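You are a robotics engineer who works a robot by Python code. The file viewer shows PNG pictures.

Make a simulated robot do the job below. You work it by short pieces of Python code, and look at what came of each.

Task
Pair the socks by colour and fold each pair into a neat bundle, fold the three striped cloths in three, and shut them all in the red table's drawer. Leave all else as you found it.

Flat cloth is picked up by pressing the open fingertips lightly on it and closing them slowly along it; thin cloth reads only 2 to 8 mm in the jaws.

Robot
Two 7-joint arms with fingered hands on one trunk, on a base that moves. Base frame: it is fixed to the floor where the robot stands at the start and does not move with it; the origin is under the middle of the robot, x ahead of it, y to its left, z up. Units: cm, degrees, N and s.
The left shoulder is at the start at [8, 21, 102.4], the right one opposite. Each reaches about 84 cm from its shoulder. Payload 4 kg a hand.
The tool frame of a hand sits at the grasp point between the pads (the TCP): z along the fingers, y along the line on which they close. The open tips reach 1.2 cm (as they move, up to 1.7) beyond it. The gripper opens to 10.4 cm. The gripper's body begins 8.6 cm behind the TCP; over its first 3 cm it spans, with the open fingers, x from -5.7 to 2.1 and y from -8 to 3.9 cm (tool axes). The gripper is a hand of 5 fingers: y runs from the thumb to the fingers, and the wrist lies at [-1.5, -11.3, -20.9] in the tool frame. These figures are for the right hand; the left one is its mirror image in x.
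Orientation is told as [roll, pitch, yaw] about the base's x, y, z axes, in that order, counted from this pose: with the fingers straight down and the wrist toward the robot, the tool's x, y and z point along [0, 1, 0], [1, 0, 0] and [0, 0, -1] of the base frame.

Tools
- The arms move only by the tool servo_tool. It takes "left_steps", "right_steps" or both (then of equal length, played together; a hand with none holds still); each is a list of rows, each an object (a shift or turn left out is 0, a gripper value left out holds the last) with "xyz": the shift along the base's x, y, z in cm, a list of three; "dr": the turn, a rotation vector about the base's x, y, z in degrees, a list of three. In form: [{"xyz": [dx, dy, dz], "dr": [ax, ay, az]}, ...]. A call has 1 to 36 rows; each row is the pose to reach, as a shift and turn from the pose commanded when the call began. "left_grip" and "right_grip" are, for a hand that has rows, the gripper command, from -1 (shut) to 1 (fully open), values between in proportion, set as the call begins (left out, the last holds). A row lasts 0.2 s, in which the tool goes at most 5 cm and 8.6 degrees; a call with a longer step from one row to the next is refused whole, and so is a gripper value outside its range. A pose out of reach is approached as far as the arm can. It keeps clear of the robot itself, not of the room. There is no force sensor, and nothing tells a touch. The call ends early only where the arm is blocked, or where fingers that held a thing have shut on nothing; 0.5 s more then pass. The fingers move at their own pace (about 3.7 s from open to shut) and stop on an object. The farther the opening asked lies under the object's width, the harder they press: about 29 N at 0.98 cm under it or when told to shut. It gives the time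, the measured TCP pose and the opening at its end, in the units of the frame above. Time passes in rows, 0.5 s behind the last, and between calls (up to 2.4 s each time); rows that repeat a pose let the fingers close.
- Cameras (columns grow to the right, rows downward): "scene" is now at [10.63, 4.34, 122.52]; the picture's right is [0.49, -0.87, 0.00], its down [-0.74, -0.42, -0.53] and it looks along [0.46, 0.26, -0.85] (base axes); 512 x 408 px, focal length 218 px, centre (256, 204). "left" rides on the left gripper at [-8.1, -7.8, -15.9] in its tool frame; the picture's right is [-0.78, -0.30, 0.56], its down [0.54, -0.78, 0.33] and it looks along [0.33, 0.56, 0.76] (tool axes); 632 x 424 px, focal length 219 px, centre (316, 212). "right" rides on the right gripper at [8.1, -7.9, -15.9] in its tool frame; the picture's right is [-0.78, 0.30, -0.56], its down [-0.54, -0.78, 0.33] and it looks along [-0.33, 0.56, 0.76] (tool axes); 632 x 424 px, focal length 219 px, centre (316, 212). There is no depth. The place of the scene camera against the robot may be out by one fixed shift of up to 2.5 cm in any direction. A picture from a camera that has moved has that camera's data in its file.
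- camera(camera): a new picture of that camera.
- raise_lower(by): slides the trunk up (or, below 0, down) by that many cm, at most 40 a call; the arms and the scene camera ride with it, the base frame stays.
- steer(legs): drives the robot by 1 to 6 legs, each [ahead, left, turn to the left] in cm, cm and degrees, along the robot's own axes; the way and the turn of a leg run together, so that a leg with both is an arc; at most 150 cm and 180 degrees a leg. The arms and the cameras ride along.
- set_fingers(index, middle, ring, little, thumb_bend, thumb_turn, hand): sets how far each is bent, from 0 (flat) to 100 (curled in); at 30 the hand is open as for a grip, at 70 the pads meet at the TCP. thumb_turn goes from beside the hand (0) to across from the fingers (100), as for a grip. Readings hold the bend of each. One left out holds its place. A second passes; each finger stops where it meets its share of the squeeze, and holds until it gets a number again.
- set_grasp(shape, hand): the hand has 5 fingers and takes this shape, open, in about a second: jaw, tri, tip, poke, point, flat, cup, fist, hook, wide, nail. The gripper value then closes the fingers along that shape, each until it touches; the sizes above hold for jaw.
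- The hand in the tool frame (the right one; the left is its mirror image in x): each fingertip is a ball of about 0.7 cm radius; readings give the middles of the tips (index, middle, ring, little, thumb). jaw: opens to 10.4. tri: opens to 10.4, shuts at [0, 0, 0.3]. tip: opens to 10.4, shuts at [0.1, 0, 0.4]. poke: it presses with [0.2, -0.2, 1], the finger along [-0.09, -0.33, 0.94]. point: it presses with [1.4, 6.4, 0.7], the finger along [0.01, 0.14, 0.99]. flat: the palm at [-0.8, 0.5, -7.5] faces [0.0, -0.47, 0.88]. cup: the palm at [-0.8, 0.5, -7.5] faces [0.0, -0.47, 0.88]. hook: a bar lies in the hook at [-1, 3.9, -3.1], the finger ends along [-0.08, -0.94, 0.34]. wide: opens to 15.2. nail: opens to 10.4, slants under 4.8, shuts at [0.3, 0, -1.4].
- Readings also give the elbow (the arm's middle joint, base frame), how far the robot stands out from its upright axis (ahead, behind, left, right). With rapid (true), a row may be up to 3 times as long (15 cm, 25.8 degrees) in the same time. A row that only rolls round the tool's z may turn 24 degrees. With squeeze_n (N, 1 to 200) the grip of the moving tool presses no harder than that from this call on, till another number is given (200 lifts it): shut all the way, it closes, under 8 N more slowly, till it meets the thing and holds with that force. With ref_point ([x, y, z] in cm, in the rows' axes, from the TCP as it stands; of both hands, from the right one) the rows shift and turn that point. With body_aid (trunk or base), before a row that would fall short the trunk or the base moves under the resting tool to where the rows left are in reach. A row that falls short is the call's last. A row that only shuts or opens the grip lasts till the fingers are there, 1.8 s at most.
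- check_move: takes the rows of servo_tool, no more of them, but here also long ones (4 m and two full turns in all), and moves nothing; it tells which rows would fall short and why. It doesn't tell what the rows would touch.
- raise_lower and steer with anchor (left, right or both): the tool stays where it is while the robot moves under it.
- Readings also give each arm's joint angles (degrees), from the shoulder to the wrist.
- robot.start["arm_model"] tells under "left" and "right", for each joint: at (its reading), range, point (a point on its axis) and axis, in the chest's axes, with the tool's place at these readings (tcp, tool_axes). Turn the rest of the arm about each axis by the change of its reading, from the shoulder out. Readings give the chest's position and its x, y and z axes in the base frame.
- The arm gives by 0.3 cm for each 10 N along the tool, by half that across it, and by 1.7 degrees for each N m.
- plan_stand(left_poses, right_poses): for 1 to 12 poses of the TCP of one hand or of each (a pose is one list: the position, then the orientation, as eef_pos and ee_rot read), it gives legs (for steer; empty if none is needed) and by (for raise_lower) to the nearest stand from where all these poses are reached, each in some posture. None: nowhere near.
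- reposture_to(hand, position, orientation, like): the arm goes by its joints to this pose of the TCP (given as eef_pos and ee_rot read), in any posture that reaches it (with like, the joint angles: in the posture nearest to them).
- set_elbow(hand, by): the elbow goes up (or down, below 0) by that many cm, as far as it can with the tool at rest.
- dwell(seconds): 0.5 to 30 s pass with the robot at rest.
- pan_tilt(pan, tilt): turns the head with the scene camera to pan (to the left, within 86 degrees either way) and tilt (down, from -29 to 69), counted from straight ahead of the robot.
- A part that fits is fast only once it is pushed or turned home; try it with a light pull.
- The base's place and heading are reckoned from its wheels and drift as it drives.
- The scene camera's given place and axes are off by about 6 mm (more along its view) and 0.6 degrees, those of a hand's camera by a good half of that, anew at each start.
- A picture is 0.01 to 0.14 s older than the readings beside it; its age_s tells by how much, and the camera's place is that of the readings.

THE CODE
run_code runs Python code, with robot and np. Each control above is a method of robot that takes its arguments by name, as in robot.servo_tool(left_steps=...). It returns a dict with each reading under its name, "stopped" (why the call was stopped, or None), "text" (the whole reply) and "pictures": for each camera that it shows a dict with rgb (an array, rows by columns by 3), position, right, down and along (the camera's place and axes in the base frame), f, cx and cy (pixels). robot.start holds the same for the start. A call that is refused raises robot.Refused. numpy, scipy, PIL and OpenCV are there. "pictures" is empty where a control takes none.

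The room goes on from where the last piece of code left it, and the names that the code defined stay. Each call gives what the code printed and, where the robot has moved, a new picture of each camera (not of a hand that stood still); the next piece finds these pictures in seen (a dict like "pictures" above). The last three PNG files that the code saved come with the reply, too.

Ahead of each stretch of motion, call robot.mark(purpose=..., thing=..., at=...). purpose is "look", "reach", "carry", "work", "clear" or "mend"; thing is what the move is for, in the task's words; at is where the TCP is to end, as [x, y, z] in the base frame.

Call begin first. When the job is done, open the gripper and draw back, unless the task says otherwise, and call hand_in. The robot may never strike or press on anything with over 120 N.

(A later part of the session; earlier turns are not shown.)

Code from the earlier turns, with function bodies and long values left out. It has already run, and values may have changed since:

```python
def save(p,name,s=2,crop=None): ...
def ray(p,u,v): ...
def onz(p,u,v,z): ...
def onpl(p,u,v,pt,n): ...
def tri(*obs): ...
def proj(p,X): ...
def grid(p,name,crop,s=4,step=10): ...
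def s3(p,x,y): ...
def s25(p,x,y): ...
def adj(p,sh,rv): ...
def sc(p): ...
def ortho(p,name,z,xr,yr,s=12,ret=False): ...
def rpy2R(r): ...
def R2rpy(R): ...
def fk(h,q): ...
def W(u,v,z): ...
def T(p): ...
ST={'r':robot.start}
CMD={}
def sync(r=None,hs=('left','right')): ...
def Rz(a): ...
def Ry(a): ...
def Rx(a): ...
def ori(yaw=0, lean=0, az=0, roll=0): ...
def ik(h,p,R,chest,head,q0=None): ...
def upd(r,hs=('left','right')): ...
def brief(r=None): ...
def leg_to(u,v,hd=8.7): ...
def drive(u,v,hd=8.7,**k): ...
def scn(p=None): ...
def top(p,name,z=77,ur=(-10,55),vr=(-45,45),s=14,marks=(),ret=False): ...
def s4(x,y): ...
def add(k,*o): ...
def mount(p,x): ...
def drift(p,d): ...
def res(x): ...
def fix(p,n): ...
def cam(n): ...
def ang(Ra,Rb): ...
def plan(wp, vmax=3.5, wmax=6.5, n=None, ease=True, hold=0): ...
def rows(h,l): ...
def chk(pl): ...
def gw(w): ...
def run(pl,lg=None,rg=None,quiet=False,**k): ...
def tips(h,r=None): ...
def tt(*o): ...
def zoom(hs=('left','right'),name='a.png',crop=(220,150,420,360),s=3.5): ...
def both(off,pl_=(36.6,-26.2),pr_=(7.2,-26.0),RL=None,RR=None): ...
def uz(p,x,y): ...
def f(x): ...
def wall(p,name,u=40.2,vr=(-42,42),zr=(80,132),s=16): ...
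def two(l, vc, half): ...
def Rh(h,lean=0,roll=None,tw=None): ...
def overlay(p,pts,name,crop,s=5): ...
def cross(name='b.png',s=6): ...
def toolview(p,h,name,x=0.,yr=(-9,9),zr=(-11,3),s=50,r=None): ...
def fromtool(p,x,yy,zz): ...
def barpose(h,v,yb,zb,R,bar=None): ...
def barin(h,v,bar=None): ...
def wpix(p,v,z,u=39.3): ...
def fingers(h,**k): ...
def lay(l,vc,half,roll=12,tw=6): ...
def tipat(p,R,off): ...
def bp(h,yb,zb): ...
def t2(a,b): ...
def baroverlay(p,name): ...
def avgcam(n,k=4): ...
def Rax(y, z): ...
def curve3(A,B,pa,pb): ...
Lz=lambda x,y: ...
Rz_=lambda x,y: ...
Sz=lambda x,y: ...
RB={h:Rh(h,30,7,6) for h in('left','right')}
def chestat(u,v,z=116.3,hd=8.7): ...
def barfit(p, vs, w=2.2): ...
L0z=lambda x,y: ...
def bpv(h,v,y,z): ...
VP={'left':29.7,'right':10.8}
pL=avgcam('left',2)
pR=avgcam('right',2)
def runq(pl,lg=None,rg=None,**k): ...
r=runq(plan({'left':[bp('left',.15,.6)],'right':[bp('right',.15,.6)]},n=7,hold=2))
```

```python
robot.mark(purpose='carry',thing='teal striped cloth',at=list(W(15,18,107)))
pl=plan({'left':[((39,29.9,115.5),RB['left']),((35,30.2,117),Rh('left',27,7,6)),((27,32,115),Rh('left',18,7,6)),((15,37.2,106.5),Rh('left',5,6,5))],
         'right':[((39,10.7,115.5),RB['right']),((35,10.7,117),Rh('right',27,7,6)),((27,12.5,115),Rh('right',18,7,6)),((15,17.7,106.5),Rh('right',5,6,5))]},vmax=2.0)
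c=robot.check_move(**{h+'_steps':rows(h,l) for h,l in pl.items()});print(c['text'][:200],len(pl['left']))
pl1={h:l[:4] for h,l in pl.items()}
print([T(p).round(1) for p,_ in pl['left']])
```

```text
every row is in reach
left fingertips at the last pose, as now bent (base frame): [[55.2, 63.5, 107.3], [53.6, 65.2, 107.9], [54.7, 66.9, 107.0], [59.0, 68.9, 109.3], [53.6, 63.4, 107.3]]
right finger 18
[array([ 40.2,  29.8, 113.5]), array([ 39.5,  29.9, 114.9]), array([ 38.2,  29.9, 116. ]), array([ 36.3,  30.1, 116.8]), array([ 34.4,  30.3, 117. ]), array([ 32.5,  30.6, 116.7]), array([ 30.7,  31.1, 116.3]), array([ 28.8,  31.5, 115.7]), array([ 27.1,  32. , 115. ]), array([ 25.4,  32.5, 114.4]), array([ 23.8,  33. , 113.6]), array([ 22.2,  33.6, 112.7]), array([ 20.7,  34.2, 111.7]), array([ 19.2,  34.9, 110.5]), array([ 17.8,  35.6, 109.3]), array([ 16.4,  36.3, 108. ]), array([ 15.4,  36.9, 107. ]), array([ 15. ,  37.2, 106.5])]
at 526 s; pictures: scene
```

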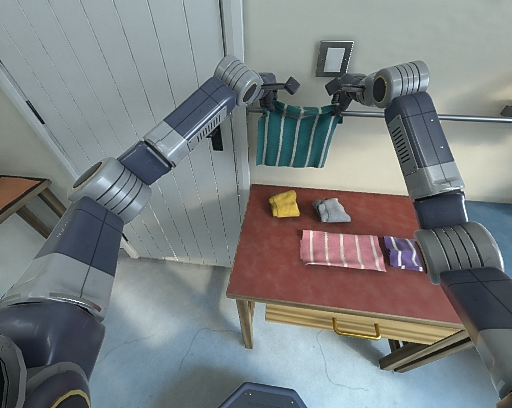

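```python
r=run({h:l[:4] for h,l in pl.items()},squeeze_n=200)
for h in RB: print(h,r[h+'_grip_width'],r[h+'_fingertips'],r[h+'_bend'])
pL=avgcam('left',2);pR=avgcam('right',2)
save(pL,'l.png',3,(270,40,632,380));save(pR,'r.png',3,(0,40,362,380))
```

```text
!! t: 527.3
left_eef_pos: [75.94, 60.27, 117.55]
left_ee_rot: [-3.9, -28.2, 1.8]
left_grip_width: 0.0
left_shape: fingers
left_bend: [71.0, 75.0, 68.0, 31.0, 65.0, 99.0]
left_fingertips: [[-0.49, 0.79, -0.01], [1.03, -0.25, -0.68], [2.79, 0.99, 0.01], [4.34, 5.68, -1.88], [-0.59, -0.64, 0.16]]
left_joint angles: [18.5, 92.5, -60.8, 63.4, 44.1, -60.2, 37.1]
left_elbow: [34.6, 78.9, 116.7]
right_eef_pos: [78.85, 41.27, 117.91]
right_ee_rot: [3.9, -28.6, 15.6]
right_grip_width: 0.0
right_shape: fingers
right_bend: [72.0, 77.0, 68.0, 31.0, 69.0, 98.0]
right_fingertips: [[0.67, 0.39, -0.03], [-0.98, -0.62, -0.85], [-2.81, 1.04, 0.02], [-4.35, 5.67, -1.9], [0.81, -0.92, 0.27]]
right_joint angles: [10.5, 78.7, -28.0, 65.1, 24.8, -70.3, 15.8]
right_elbow: [44.1, 20.3, 108.8]
left joints allow a turn about the tool's z of: [70.0, -80.0]
right joints allow a turn about the tool's z of: [90.0, -70.0]
trunk travel left (down, up): [-53.9, 30.1]
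robot x, y, heading: [3.85, 41.78, 8.6]
stands out: [80.0, 27.0, 40.0, 34.0]
chest position: [4.45, 41.75, 116.38]
chest axes: [[0.9884, 0.1517, -0.0039], [-0.1517, 0.9884, 0.0], [0.0038, 0.0006, 1.0]]
head pan, tilt: [8.0, 45.0]
t 527.3 stopped None base [-38.37  22.64] 8.6 chest z 116.38
  left [ 35.69  30.02 117.55] cmd [ 35.69  30.02 117.55] rpy [ -3.9 -28.2  -6.9] w 0.0 elb [ -2.  55. 117.] q [ 18.  92. -61.  63.  44. -60.  37.]
  right [ 35.69  10.8  117.91] cmd [ 35.69  10.8  117.91] rpy [  3.9 -28.6   6.9] w 0.0 elb [ -2.  -5. 109.] q [ 10.  79. -28.  65.  25. -70.  16.]
Traceback (most recent call last):
  File "code166", line 1, in <module>
    r=run({h:l[:4] for h,l in pl.items()},squeeze_n=200)
  File "code11", line 41, in run
    if bad: raise RuntimeError('move fell short')
            ^^^^^^^^^^^^^^^^^^^^^^^^^^^^^^^^^^^^^
RuntimeError: move fell short
at 528 s; pictures: scene, right, left
```

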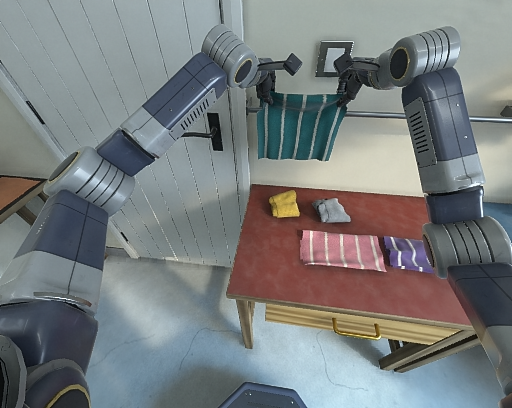

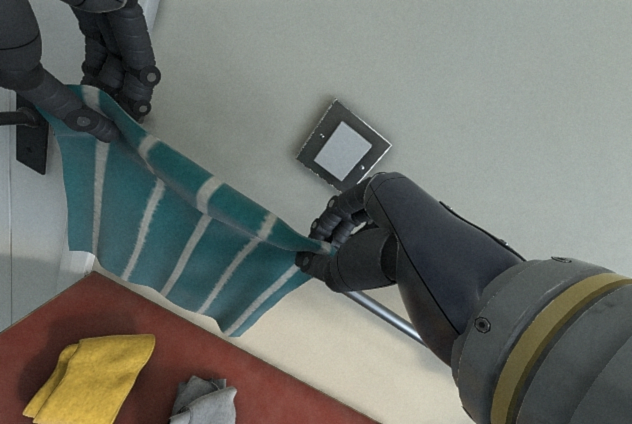

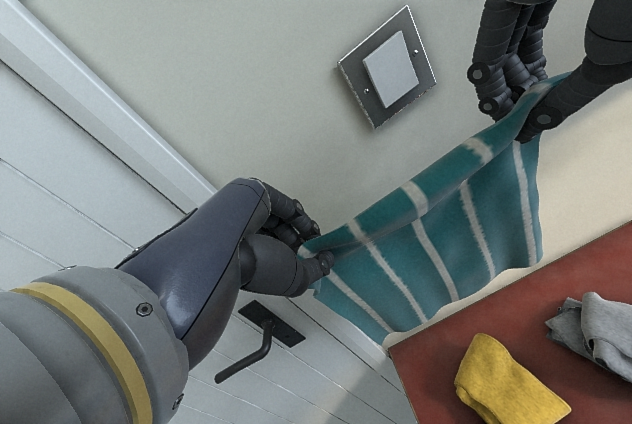

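```python
pl=plan({'left':[((27,32,115.5),Rh('left',18,7,6)),((14,37.0,104.5),Rh('left',0,6,5))],
         'right':[((27,12.6,115.5),Rh('right',18,7,6)),((14,17.5,104.5),Rh('right',0,6,5))]},vmax=2.0)
c=robot.check_move(**{h+'_steps':rows(h,l) for h,l in pl.items()});print(c['text'][:100],len(pl['left']))
r=run(pl)
for h in RB: print(h,r[h+'_grip_width'],r[h+'_fingertips'],r[h+'_bend'])
pL=avgcam('left',2);pR=avgcam('right',2);ps=avgcam('scene',2)
save(pL,'l.png',3,(270,20,632,360));save(pR,'r.png',3,(0,20,362,360));save(ps,'s.png',5,(190,160,370,310))
```

```text
every row is in reach
left fingertips at the last pose, as now bent (base frame): [[54.3, 63.3, 104. 16
t 534.4 stopped None base [-38.37  22.64] 8.6 chest z 116.44
  left [ 13.92  36.97 104.57] cmd [ 14.   37.  104.5] rpy [-6.3  0.  -5.1] w 0.0 elb [-10.  64. 110.] q [ 42.  79. -61. 104.  60. -92.  47.]
  right [ 14.05  17.56 104.44] cmd [ 14.   17.5 104.5] rpy [ 6.2 -0.3  4.9] w 0.0 elb [ -5.  -3. 101.] q [   8.   62.  -34.   99.   26. -111.   38.]
left 0.0 [[-0.6, 0.78, 0.01], [1.03, -0.25, -0.68], [2.79, 0.99, 0.01], [4.34, 5.68, -1.88], [-0.59, -0.64, 0.16]] [71.0, 75.0, 68.0, 31.0, 65.0, 99.0]
right 0.0 [[0.67, 0.39, -0.03], [-0.98, -0.62, -0.85], [-2.81, 1.04, 0.02], [-4.35, 5.67, -1.9], [0.76, -0.98, 0.3]] [72.0, 77.0, 68.0, 31.0, 69.0, 98.0]
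at 535 s; pictures: scene, right, left, l.png, r.png, s.png
```

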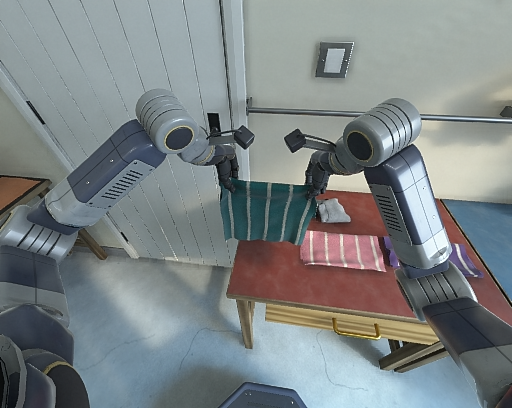

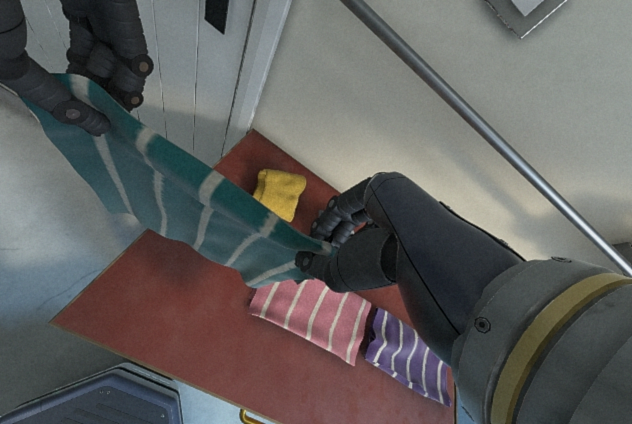

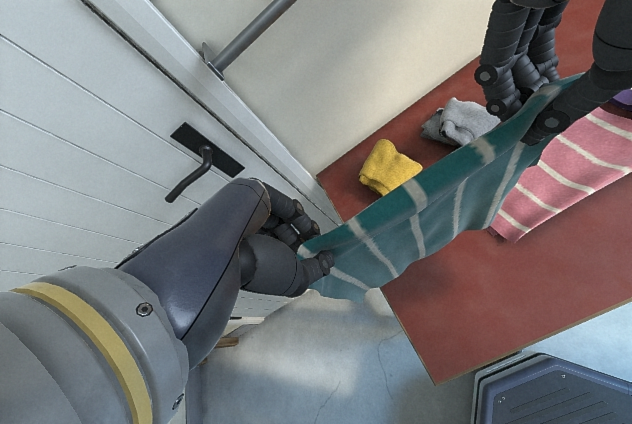

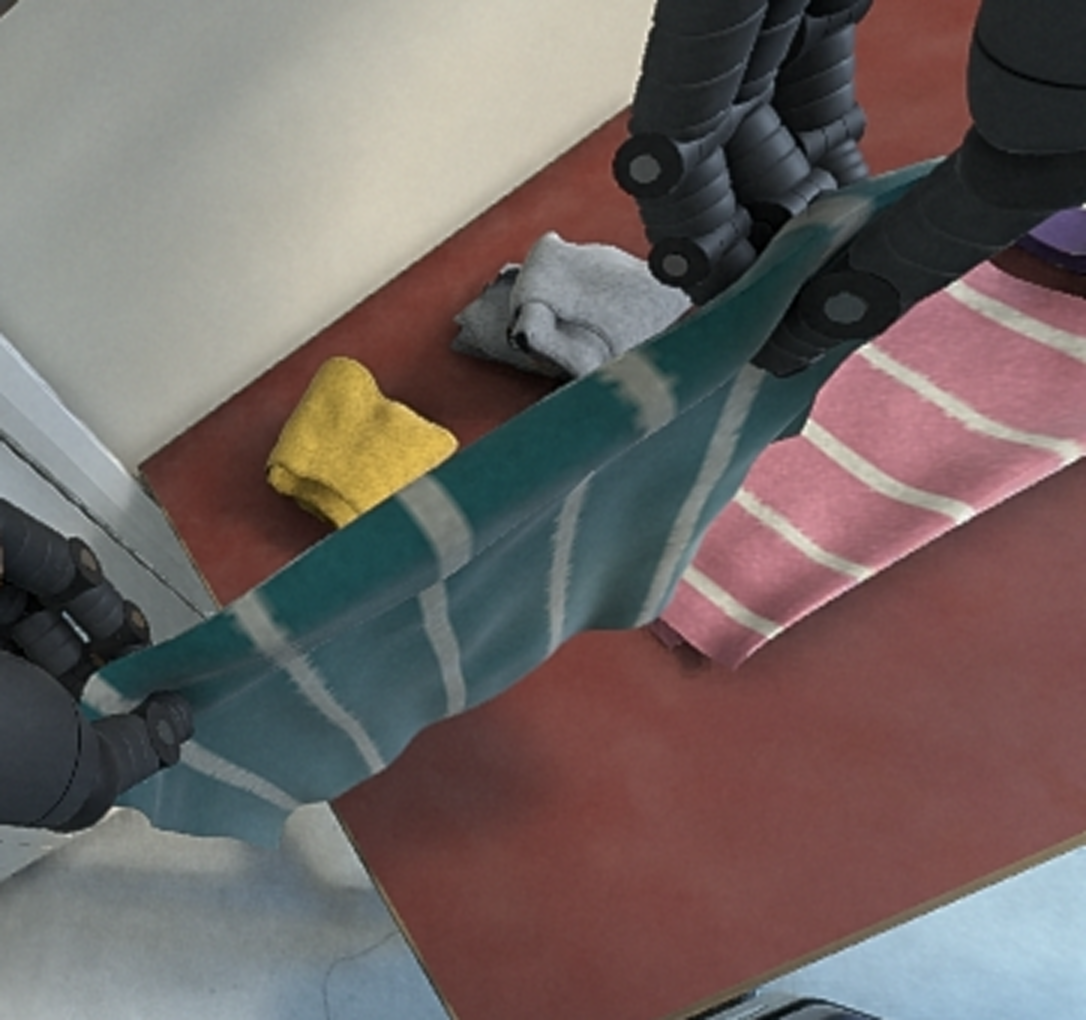

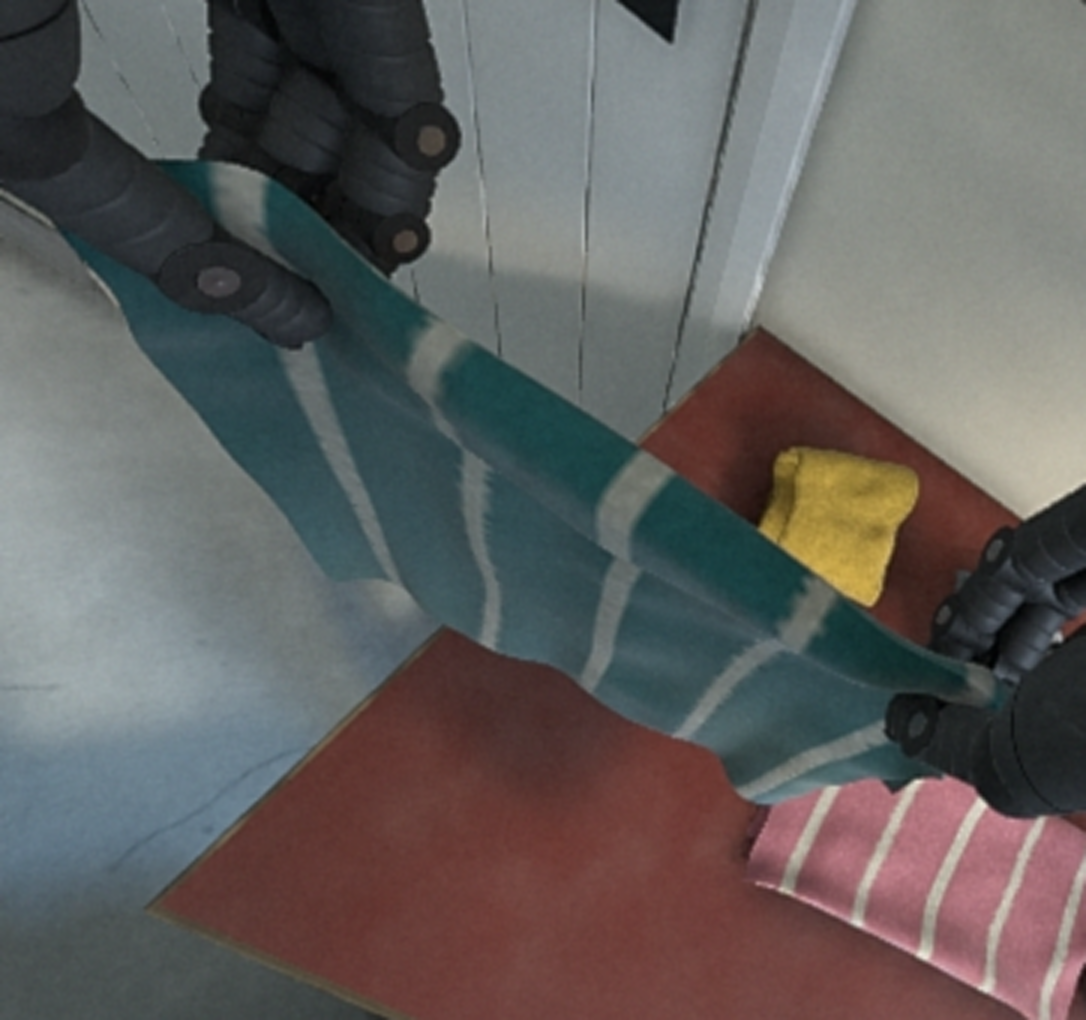

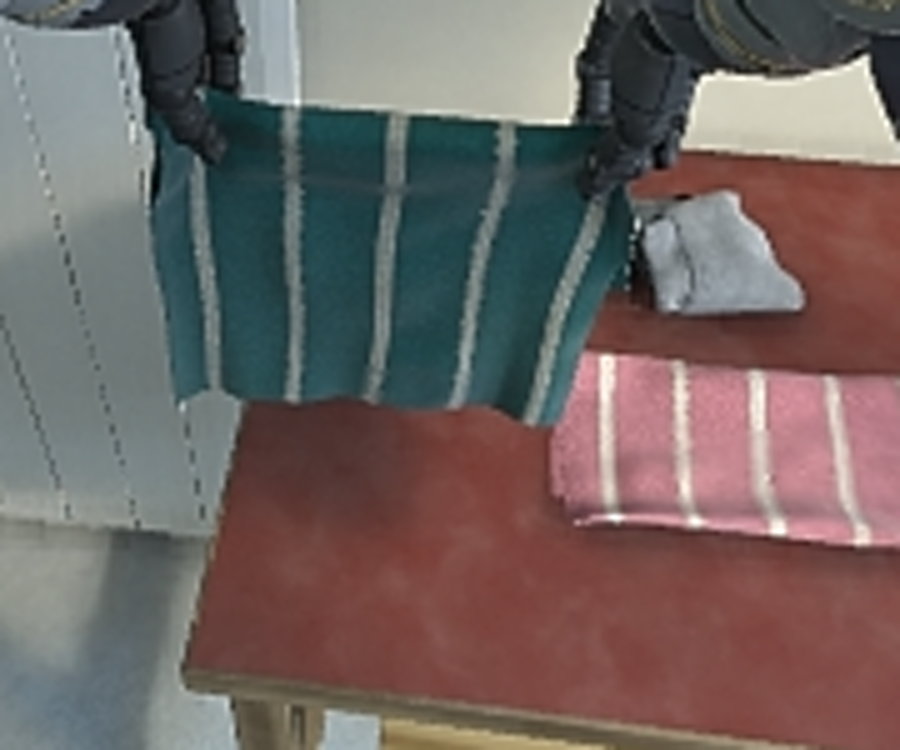

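```python
Lz=lambda x,y:(270+x/3,20+y/3); Rz_=lambda x,y:(x/3,20+y/3); Sz=lambda x,y:(190+x/5,160+y/5)
for nm,(s,l,r_) in dict(BL=((178,405),(280,848),(332,581)),s2=((293,402),(380,768),(490,648)),mid=((373,402),(456,713),(588,690)),s4=((457,408),(555,648),(682,738)),s5=((533,425),(645,622),(745,795))).items():
    print(nm,tt((ps,*Sz(*s)),(pL,*Lz(*l)),(pR,*Rz_(*r_))))
print('Bcorner',tt((pL,*Lz(803,433)),(pR,*Rz_(893,792))))
print('apex',tt((ps,*Sz(400,113)),(pL,*Lz(415,488)),(pR,*Rz_(652,455))))
print(tips('left').round(1),tips('right').round(1))
def zz(l,vl,vr): return {'left':[((u,vl,z),Rh('left',le,ro,5)) for u,z,le,ro in l],'right':[((u,vr,z),Rh('right',le,ro,5)) for u,z,le,ro in l]}
pl=plan(zz([(14,100.5,0,6),(12,98.6,0,6),(2,89.5,0,6),(1.5,87.5,-3,6),(4,85,-8,5),(10,81,-18,3)],37,17.5),vmax=1.8)
c=robot.check_move(**{h+'_steps':rows(h,l) for h,l in pl.items()});print(c['text'][:900],len(pl['left']))
```

```text
BL (array([12.44, 40.17, 83.52]), [0.06, 0.08, 0.13])
s2 (array([13.38, 33.18, 83.65]), [0.03, 0.04, 0.04])
mid (array([13.89, 28.31, 83.77]), [0.04, 0.02, 0.02])
s4 (array([14.01, 22.98, 84.17]), [0.28, 0.38, 0.15])
s5 (array([13.15, 18.71, 84.1 ]), [0.05, 0.05, 0.06])
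Bcorner (array([13.12, 15.55, 96.98]), [0.12, 0.12])
apex (array([ 13.91,  27.49, 106.54]), [0.13, 0.15, 0.22])
[[ 14.6  36.3 104.6]
 [ 13.8  38.1 105.1]
 [ 15.2  39.6 104.3]
 [ 20.   41.  106. ]
 [ 13.2  36.4 104.5]] [[ 14.4  18.3 104.5]
 [ 13.5  16.4 105.2]
 [ 15.3  14.9 104.1]
 [ 20.1  13.5 105.9]
 [ 13.   18.3 104.2]]
every row is in reach
left fingertips at the last pose, as now bent (base frame): [[50.3, 62.7, 80.8], [49.4, 64.3, 81.7], [50.2, 66.1, 80.5], [55.1, 68.1, 80.8], [48.9, 62.6, 81.1]]
right fingertips at the last pose, as now bent (base frame): [[52.7, 44.8, 81.0], [52.4, 42.9, 81.9], [54.0, 41.5, 80.4], [59.1, 41.1, 80.7], [51.2, 44.6, 81.0]] 21
at 535 s; pictures: scene
```

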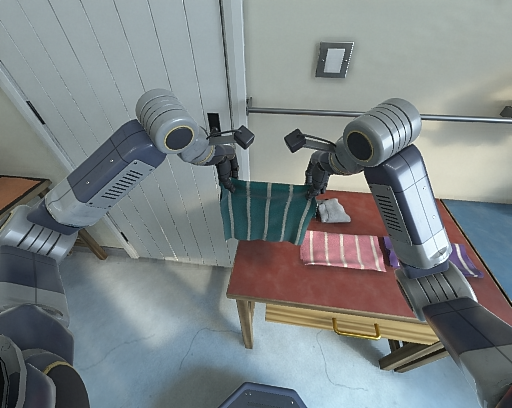

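```python
robot.mark(purpose='work',thing='teal striped cloth (fold in three)',at=list(W(6.5,17.7,92.8)))
fingers('right',little=62)
pl=plan(zz([(16,100.3,2,6),(14.3,98.8,2,6),(11.3,97.5,2,6),(6.5,92.8,2,6)],37.2,17.7),vmax=1.5)
r=run(pl)
pL=avgcam('left',2);pR=avgcam('right',2);ps=avgcam('scene',2)
save(pL,'l.png',3,(270,20,632,360));save(pR,'r.png',3,(0,20,362,360));save(ps,'s.png',5,(190,170,370,320))
```

```text
right [72.0, 77.0, 69.0, 47.0, 69.0, 98.0] [[0.67, 0.39, -0.03], [-0.98, -0.62, -0.85], [-2.81, 1.04, 0.02], [-4.74, 3.62, -1.02], [0.76, -0.98, 0.3]] None
t 539.0 stopped None base [-38.37  22.64] 8.6 chest z 116.33
  left [ 6.41 37.16 92.89] cmd [ 6.5 37.2 92.8] rpy [-5.9 -1.8 -5.2] w 0.0 elb [-18.  66. 101.] q [ 57.  60. -81. 123.  40. -84.  52.]
  right [ 6.46 17.7  92.79] cmd [ 6.5 17.7 92.8] rpy [ 5.8 -2.2  5. ] w 0.0 elb [-16.  -4.  91.] q [  16.   34.  -49.  118.   10. -103.   39.]
at 539 s; pictures: scene, right, left, l.png, r.png, s.png
```

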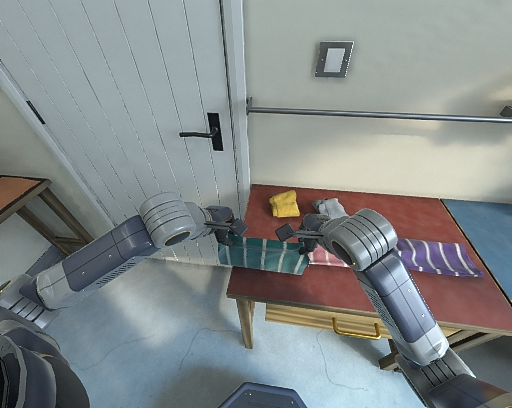

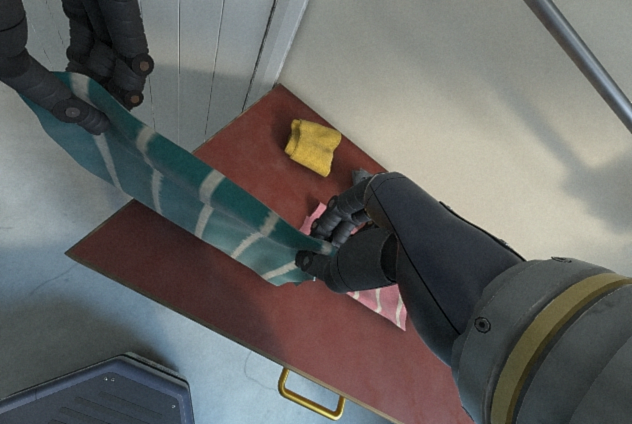

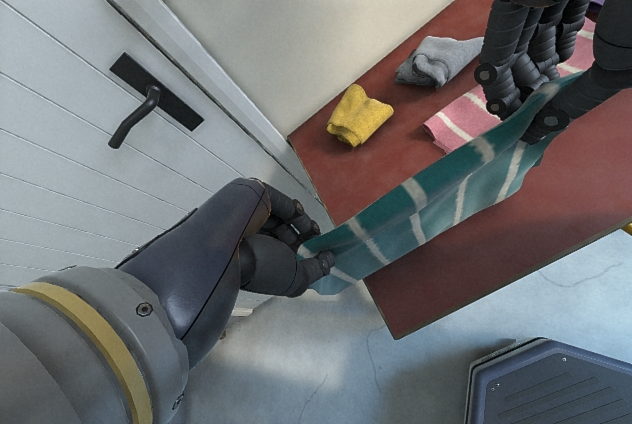

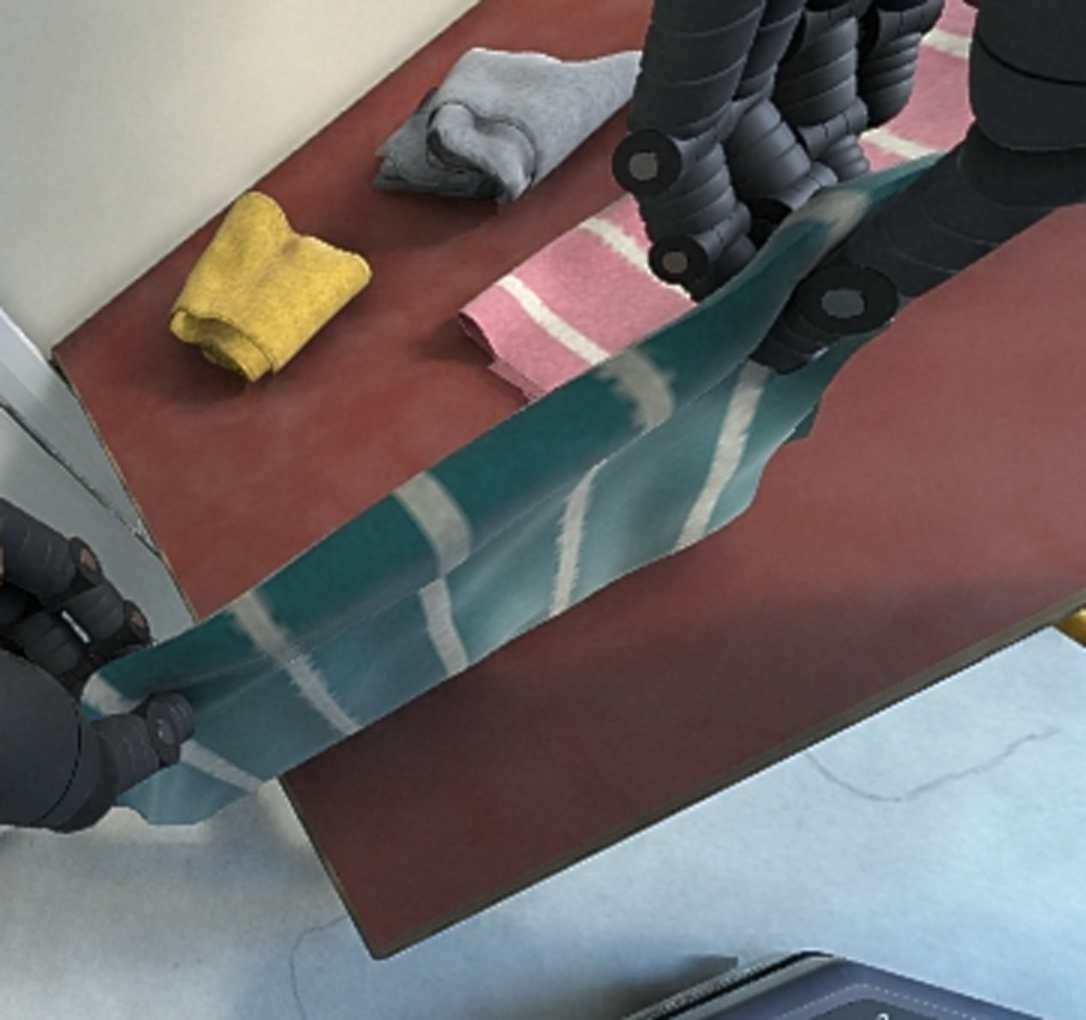

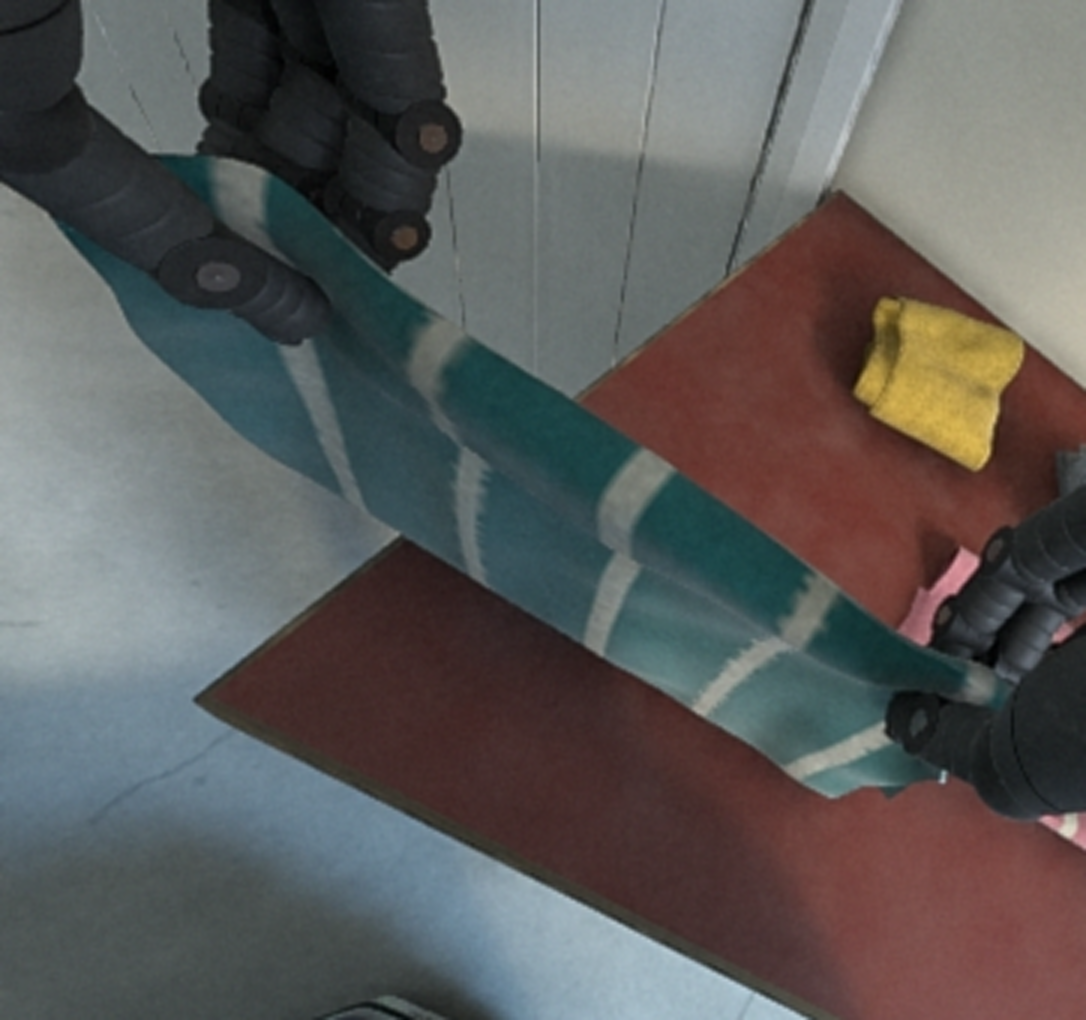

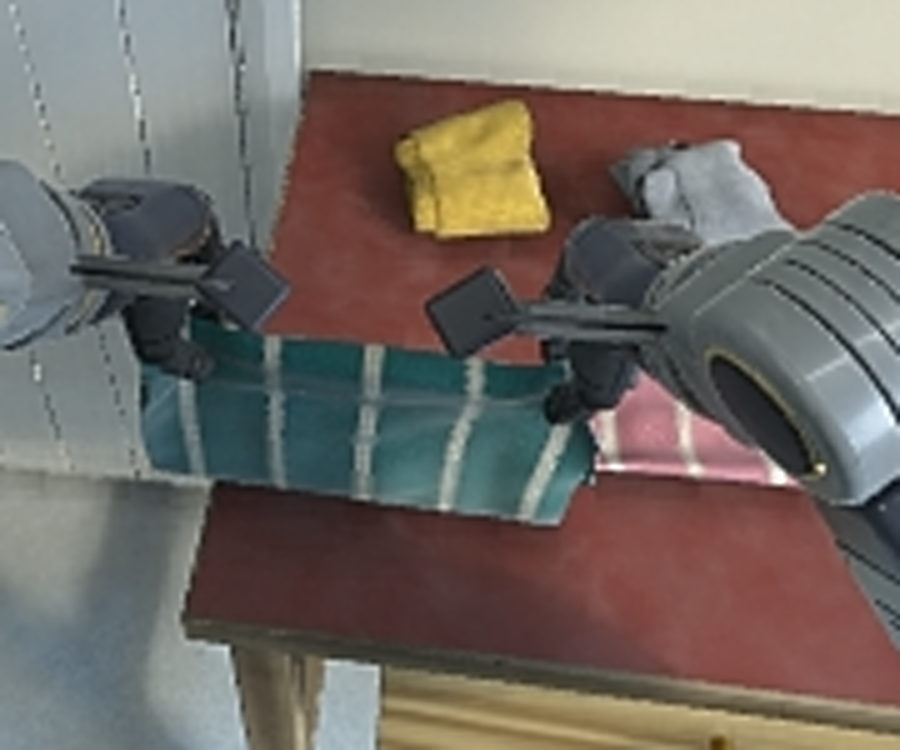

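```python
robot.mark(purpose='work',thing='teal striped cloth (fold in three)',at=list(W(5.8,17.7,83.9)))
pl=plan({'left':[((2.2,37.2,88.6),Rh('left',0,6,5)),((1.7,37.2,87),Rh('left',-3,6,5)),((3,37.2,85.8),Rh('left',-6,7,5)),((5.8,37.2,83.9),Rh('left',-12,7,5))],
         'right':[((2.2,17.7,88.6),Rh('right',0,5,5)),((1.7,17.7,87),Rh('right',-3,4,5)),((3,17.7,85.8),Rh('right',-6,3,5)),((5.8,17.7,83.9),Rh('right',-12,2,5))]},vmax=1.4,wmax=4)
c=robot.check_move(**{h+'_steps':rows(h,l) for h,l in pl.items()});print(c['text'][:100],len(pl['left']))
r=run(pl)
pL=avgcam('left',2);pR=avgcam('right',2);ps=avgcam('scene',2)
save(pL,'l.png',3,(270,20,632,360));save(pR,'r.png',3,(0,20,362,360));top(ps,'a.png',78,(-6,36),(0,48),20)
```

```text
every row is in reach
left fingertips at the last pose, as now bent (base frame): [[46.2, 62.3, 83.9 12
t 542.2 stopped None base [-38.37  22.64] 8.6 chest z 116.39
  left [ 5.75 37.11 83.98] cmd [ 5.8 37.2 83.9] rpy [-8.1 12.2 -5. ] w 0.0 elb [-19.  65.  99.] q [ 57.  55. -89. 110.  44. -80.  48.]
  right [ 5.75 17.64 83.9 ] cmd [ 5.8 17.7 83.9] rpy [ 3.1 11.8  4.9] w 0.0 elb [-18.  -4.  90.] q [  16.   29.  -51.  105.   12. -100.   36.]
at 542 s; pictures: scene, right, left, l.png, r.png, a.png
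```

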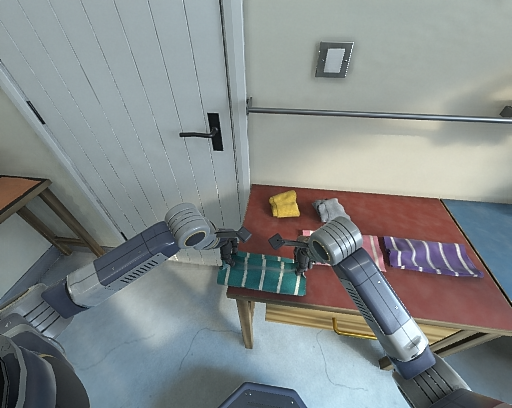

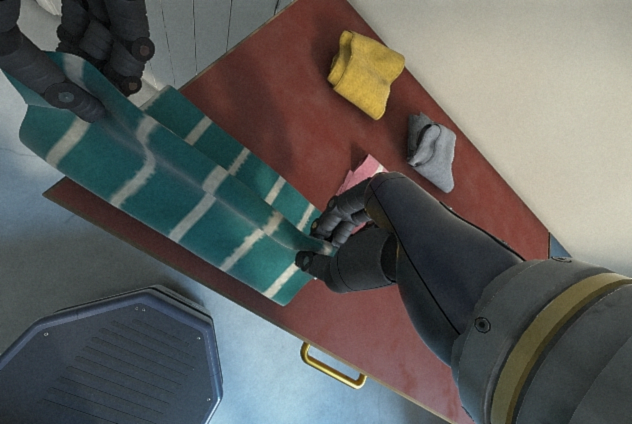

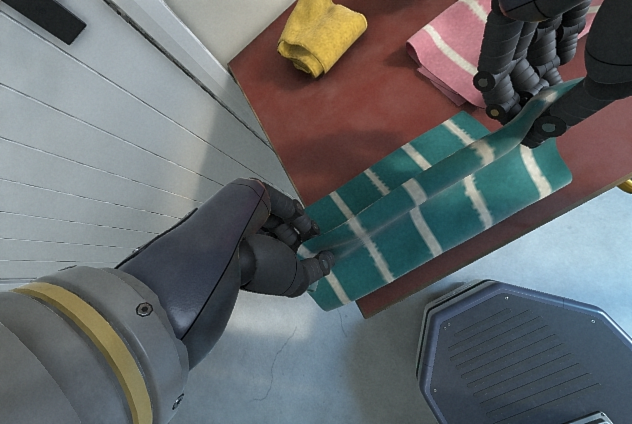

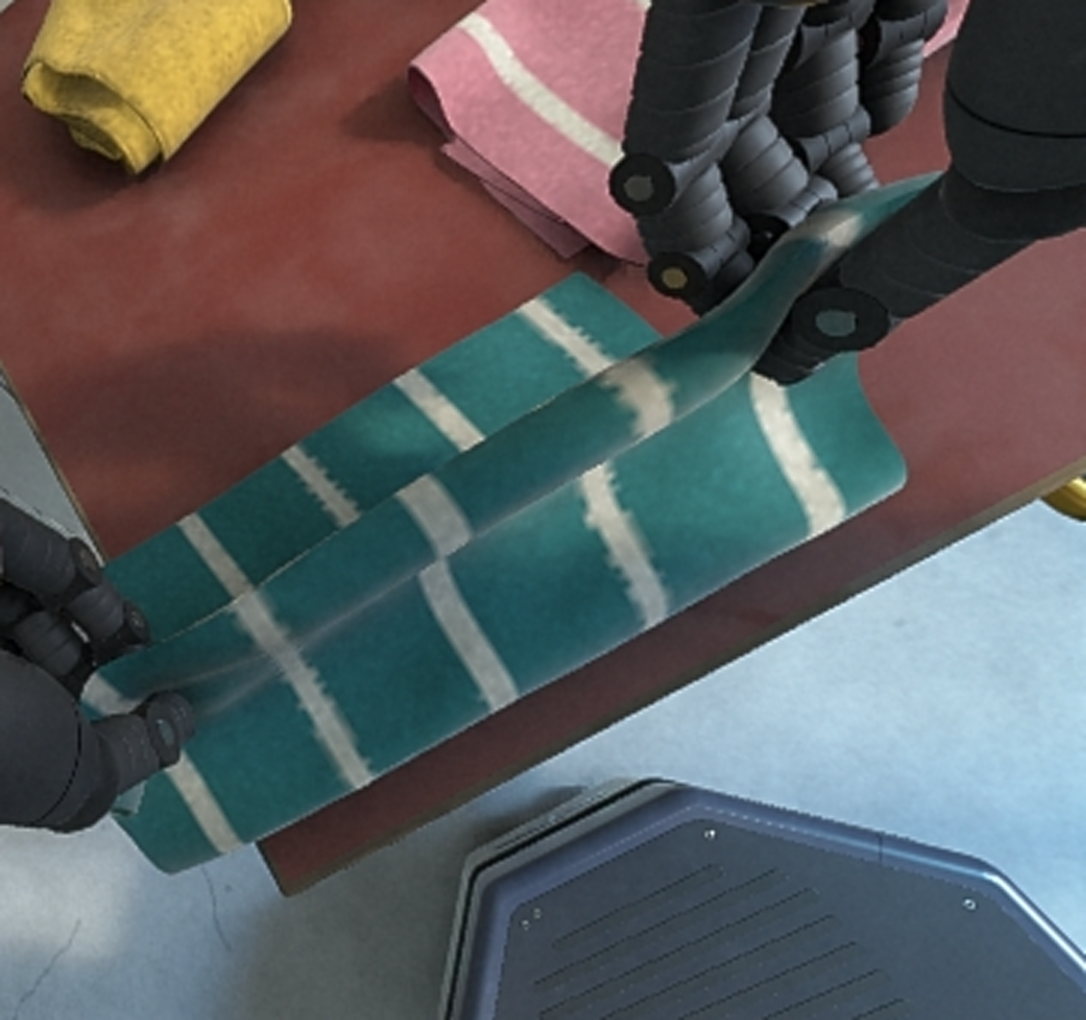

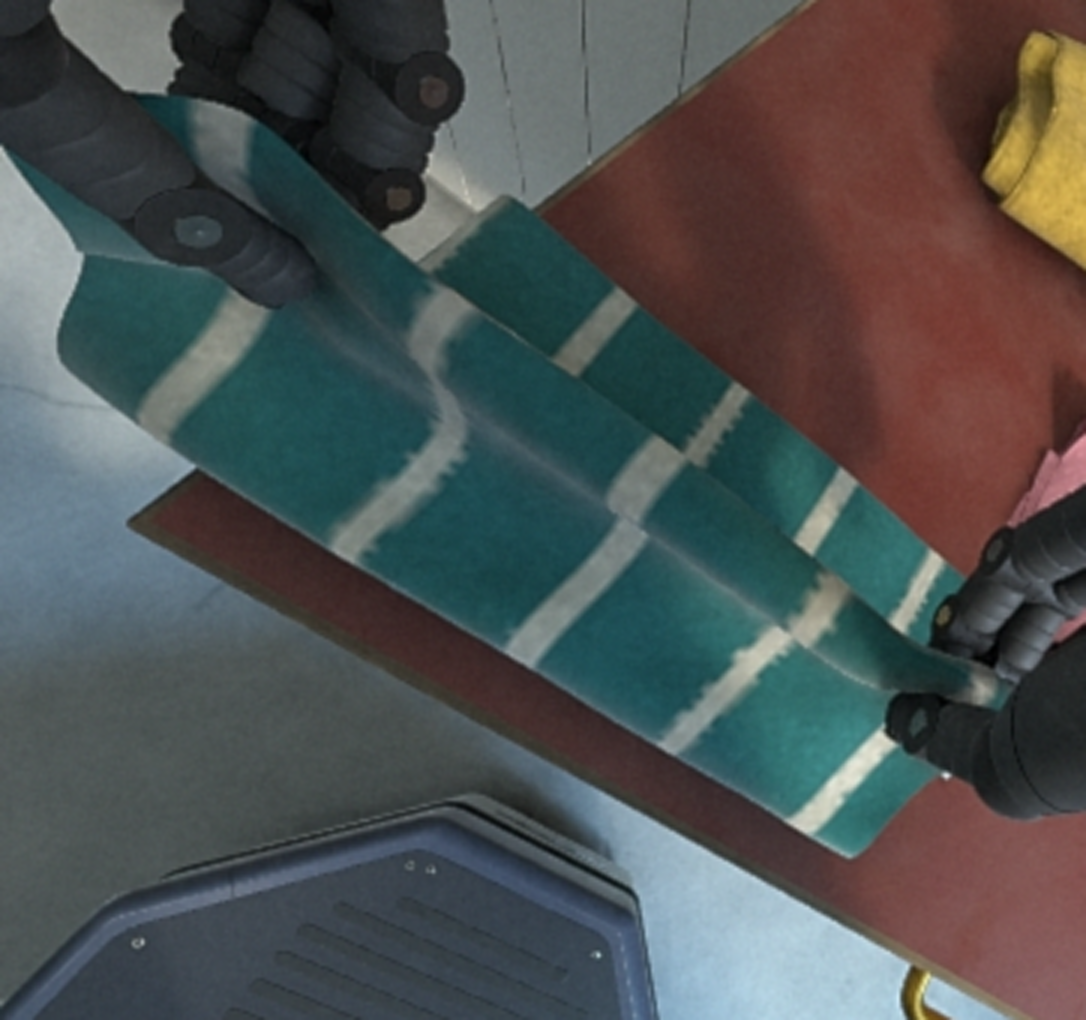

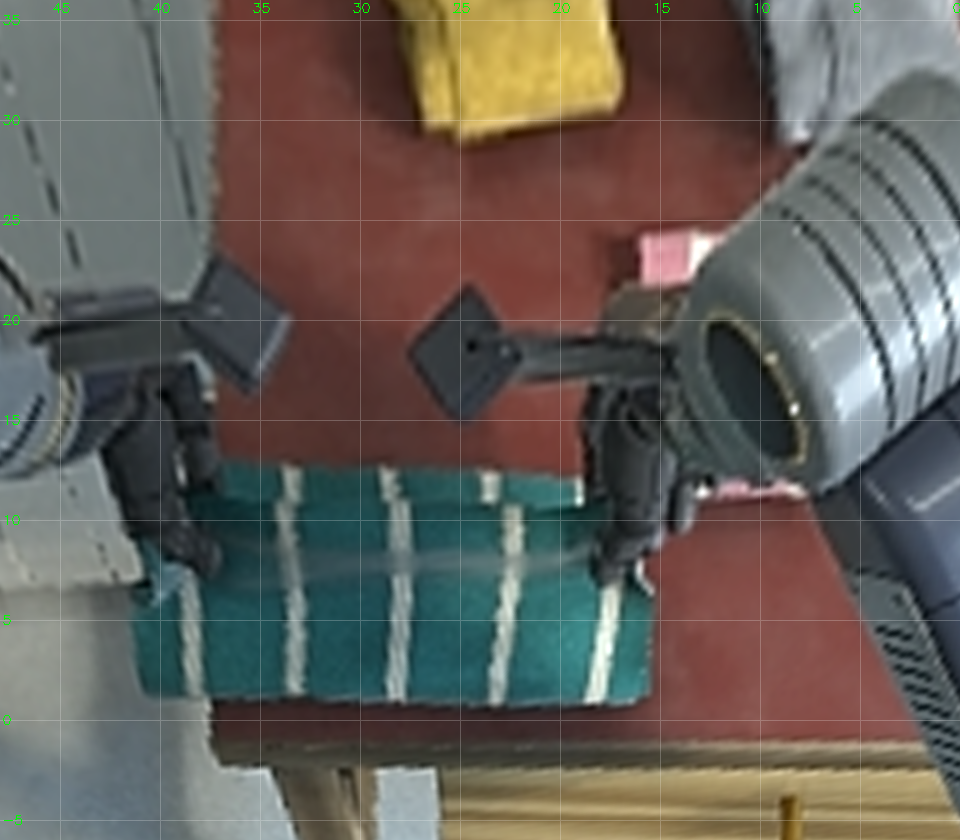

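```python
robot.mark(purpose='work',thing='teal striped cloth (fold in three)',at=list(W(10.1,17.7,81)))
pl=plan({'left':[((8.2,37.1,82.1),Rh('left',-20,7,5)),((10.2,37.1,80.9),Rh('left',-27,7,5))],
         'right':[((8.2,17.7,82.1),Rh('right',-20,1,5)),((10.1,17.7,81.0),Rh('right',-27,0,5))]},vmax=1.3,wmax=4)
c=robot.check_move(**{h+'_steps':rows(h,l) for h,l in pl.items()});print(c['text'][:100],len(pl['left']))
r=run(pl)
pL=avgcam('left',2);pR=avgcam('right',2)
save(pL,'l.png',3,(270,20,632,360));save(pR,'r.png',3,(0,20,362,360))
print(tips('right').round(1),tips('left').round(1))
```

```text
every row is in reach
left fingertips at the last pose, as now bent (base frame): [[50.5, 62.9, 80.7 7
t 543.9 stopped None base [-38.37  22.64] 8.6 chest z 116.35
  left [10.15 37.09 80.96] cmd [10.2 37.1 80.9] rpy [-9.6 26.7 -5.6] w 0.0 elb [-13.  62. 101.] q [ 42.  60. -82.  85.  59. -81.  39.]
  right [10.09 17.69 80.99] cmd [10.1 17.7 81. ] rpy [ 2.5 26.7  5.3] w 0.0 elb [-12.  -3.  93.] q [   9.   42.  -45.   80.   26. -100.   34.]
[[10.4 18.4 80.9]
 [10.  16.7 82. ]
 [11.2 15.  80.4]
 [12.7 13.5 81. ]
 [ 9.  18.4 81.2]] [[10.8 36.4 80.7]
 [10.3 38.2 81.5]
 [11.1 39.8 80.1]
 [16.2 41.1 79.4]
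 [ 9.5 36.5 81.2]]
at 544 s; pictures: scene, right, left, l.png, r.png
```

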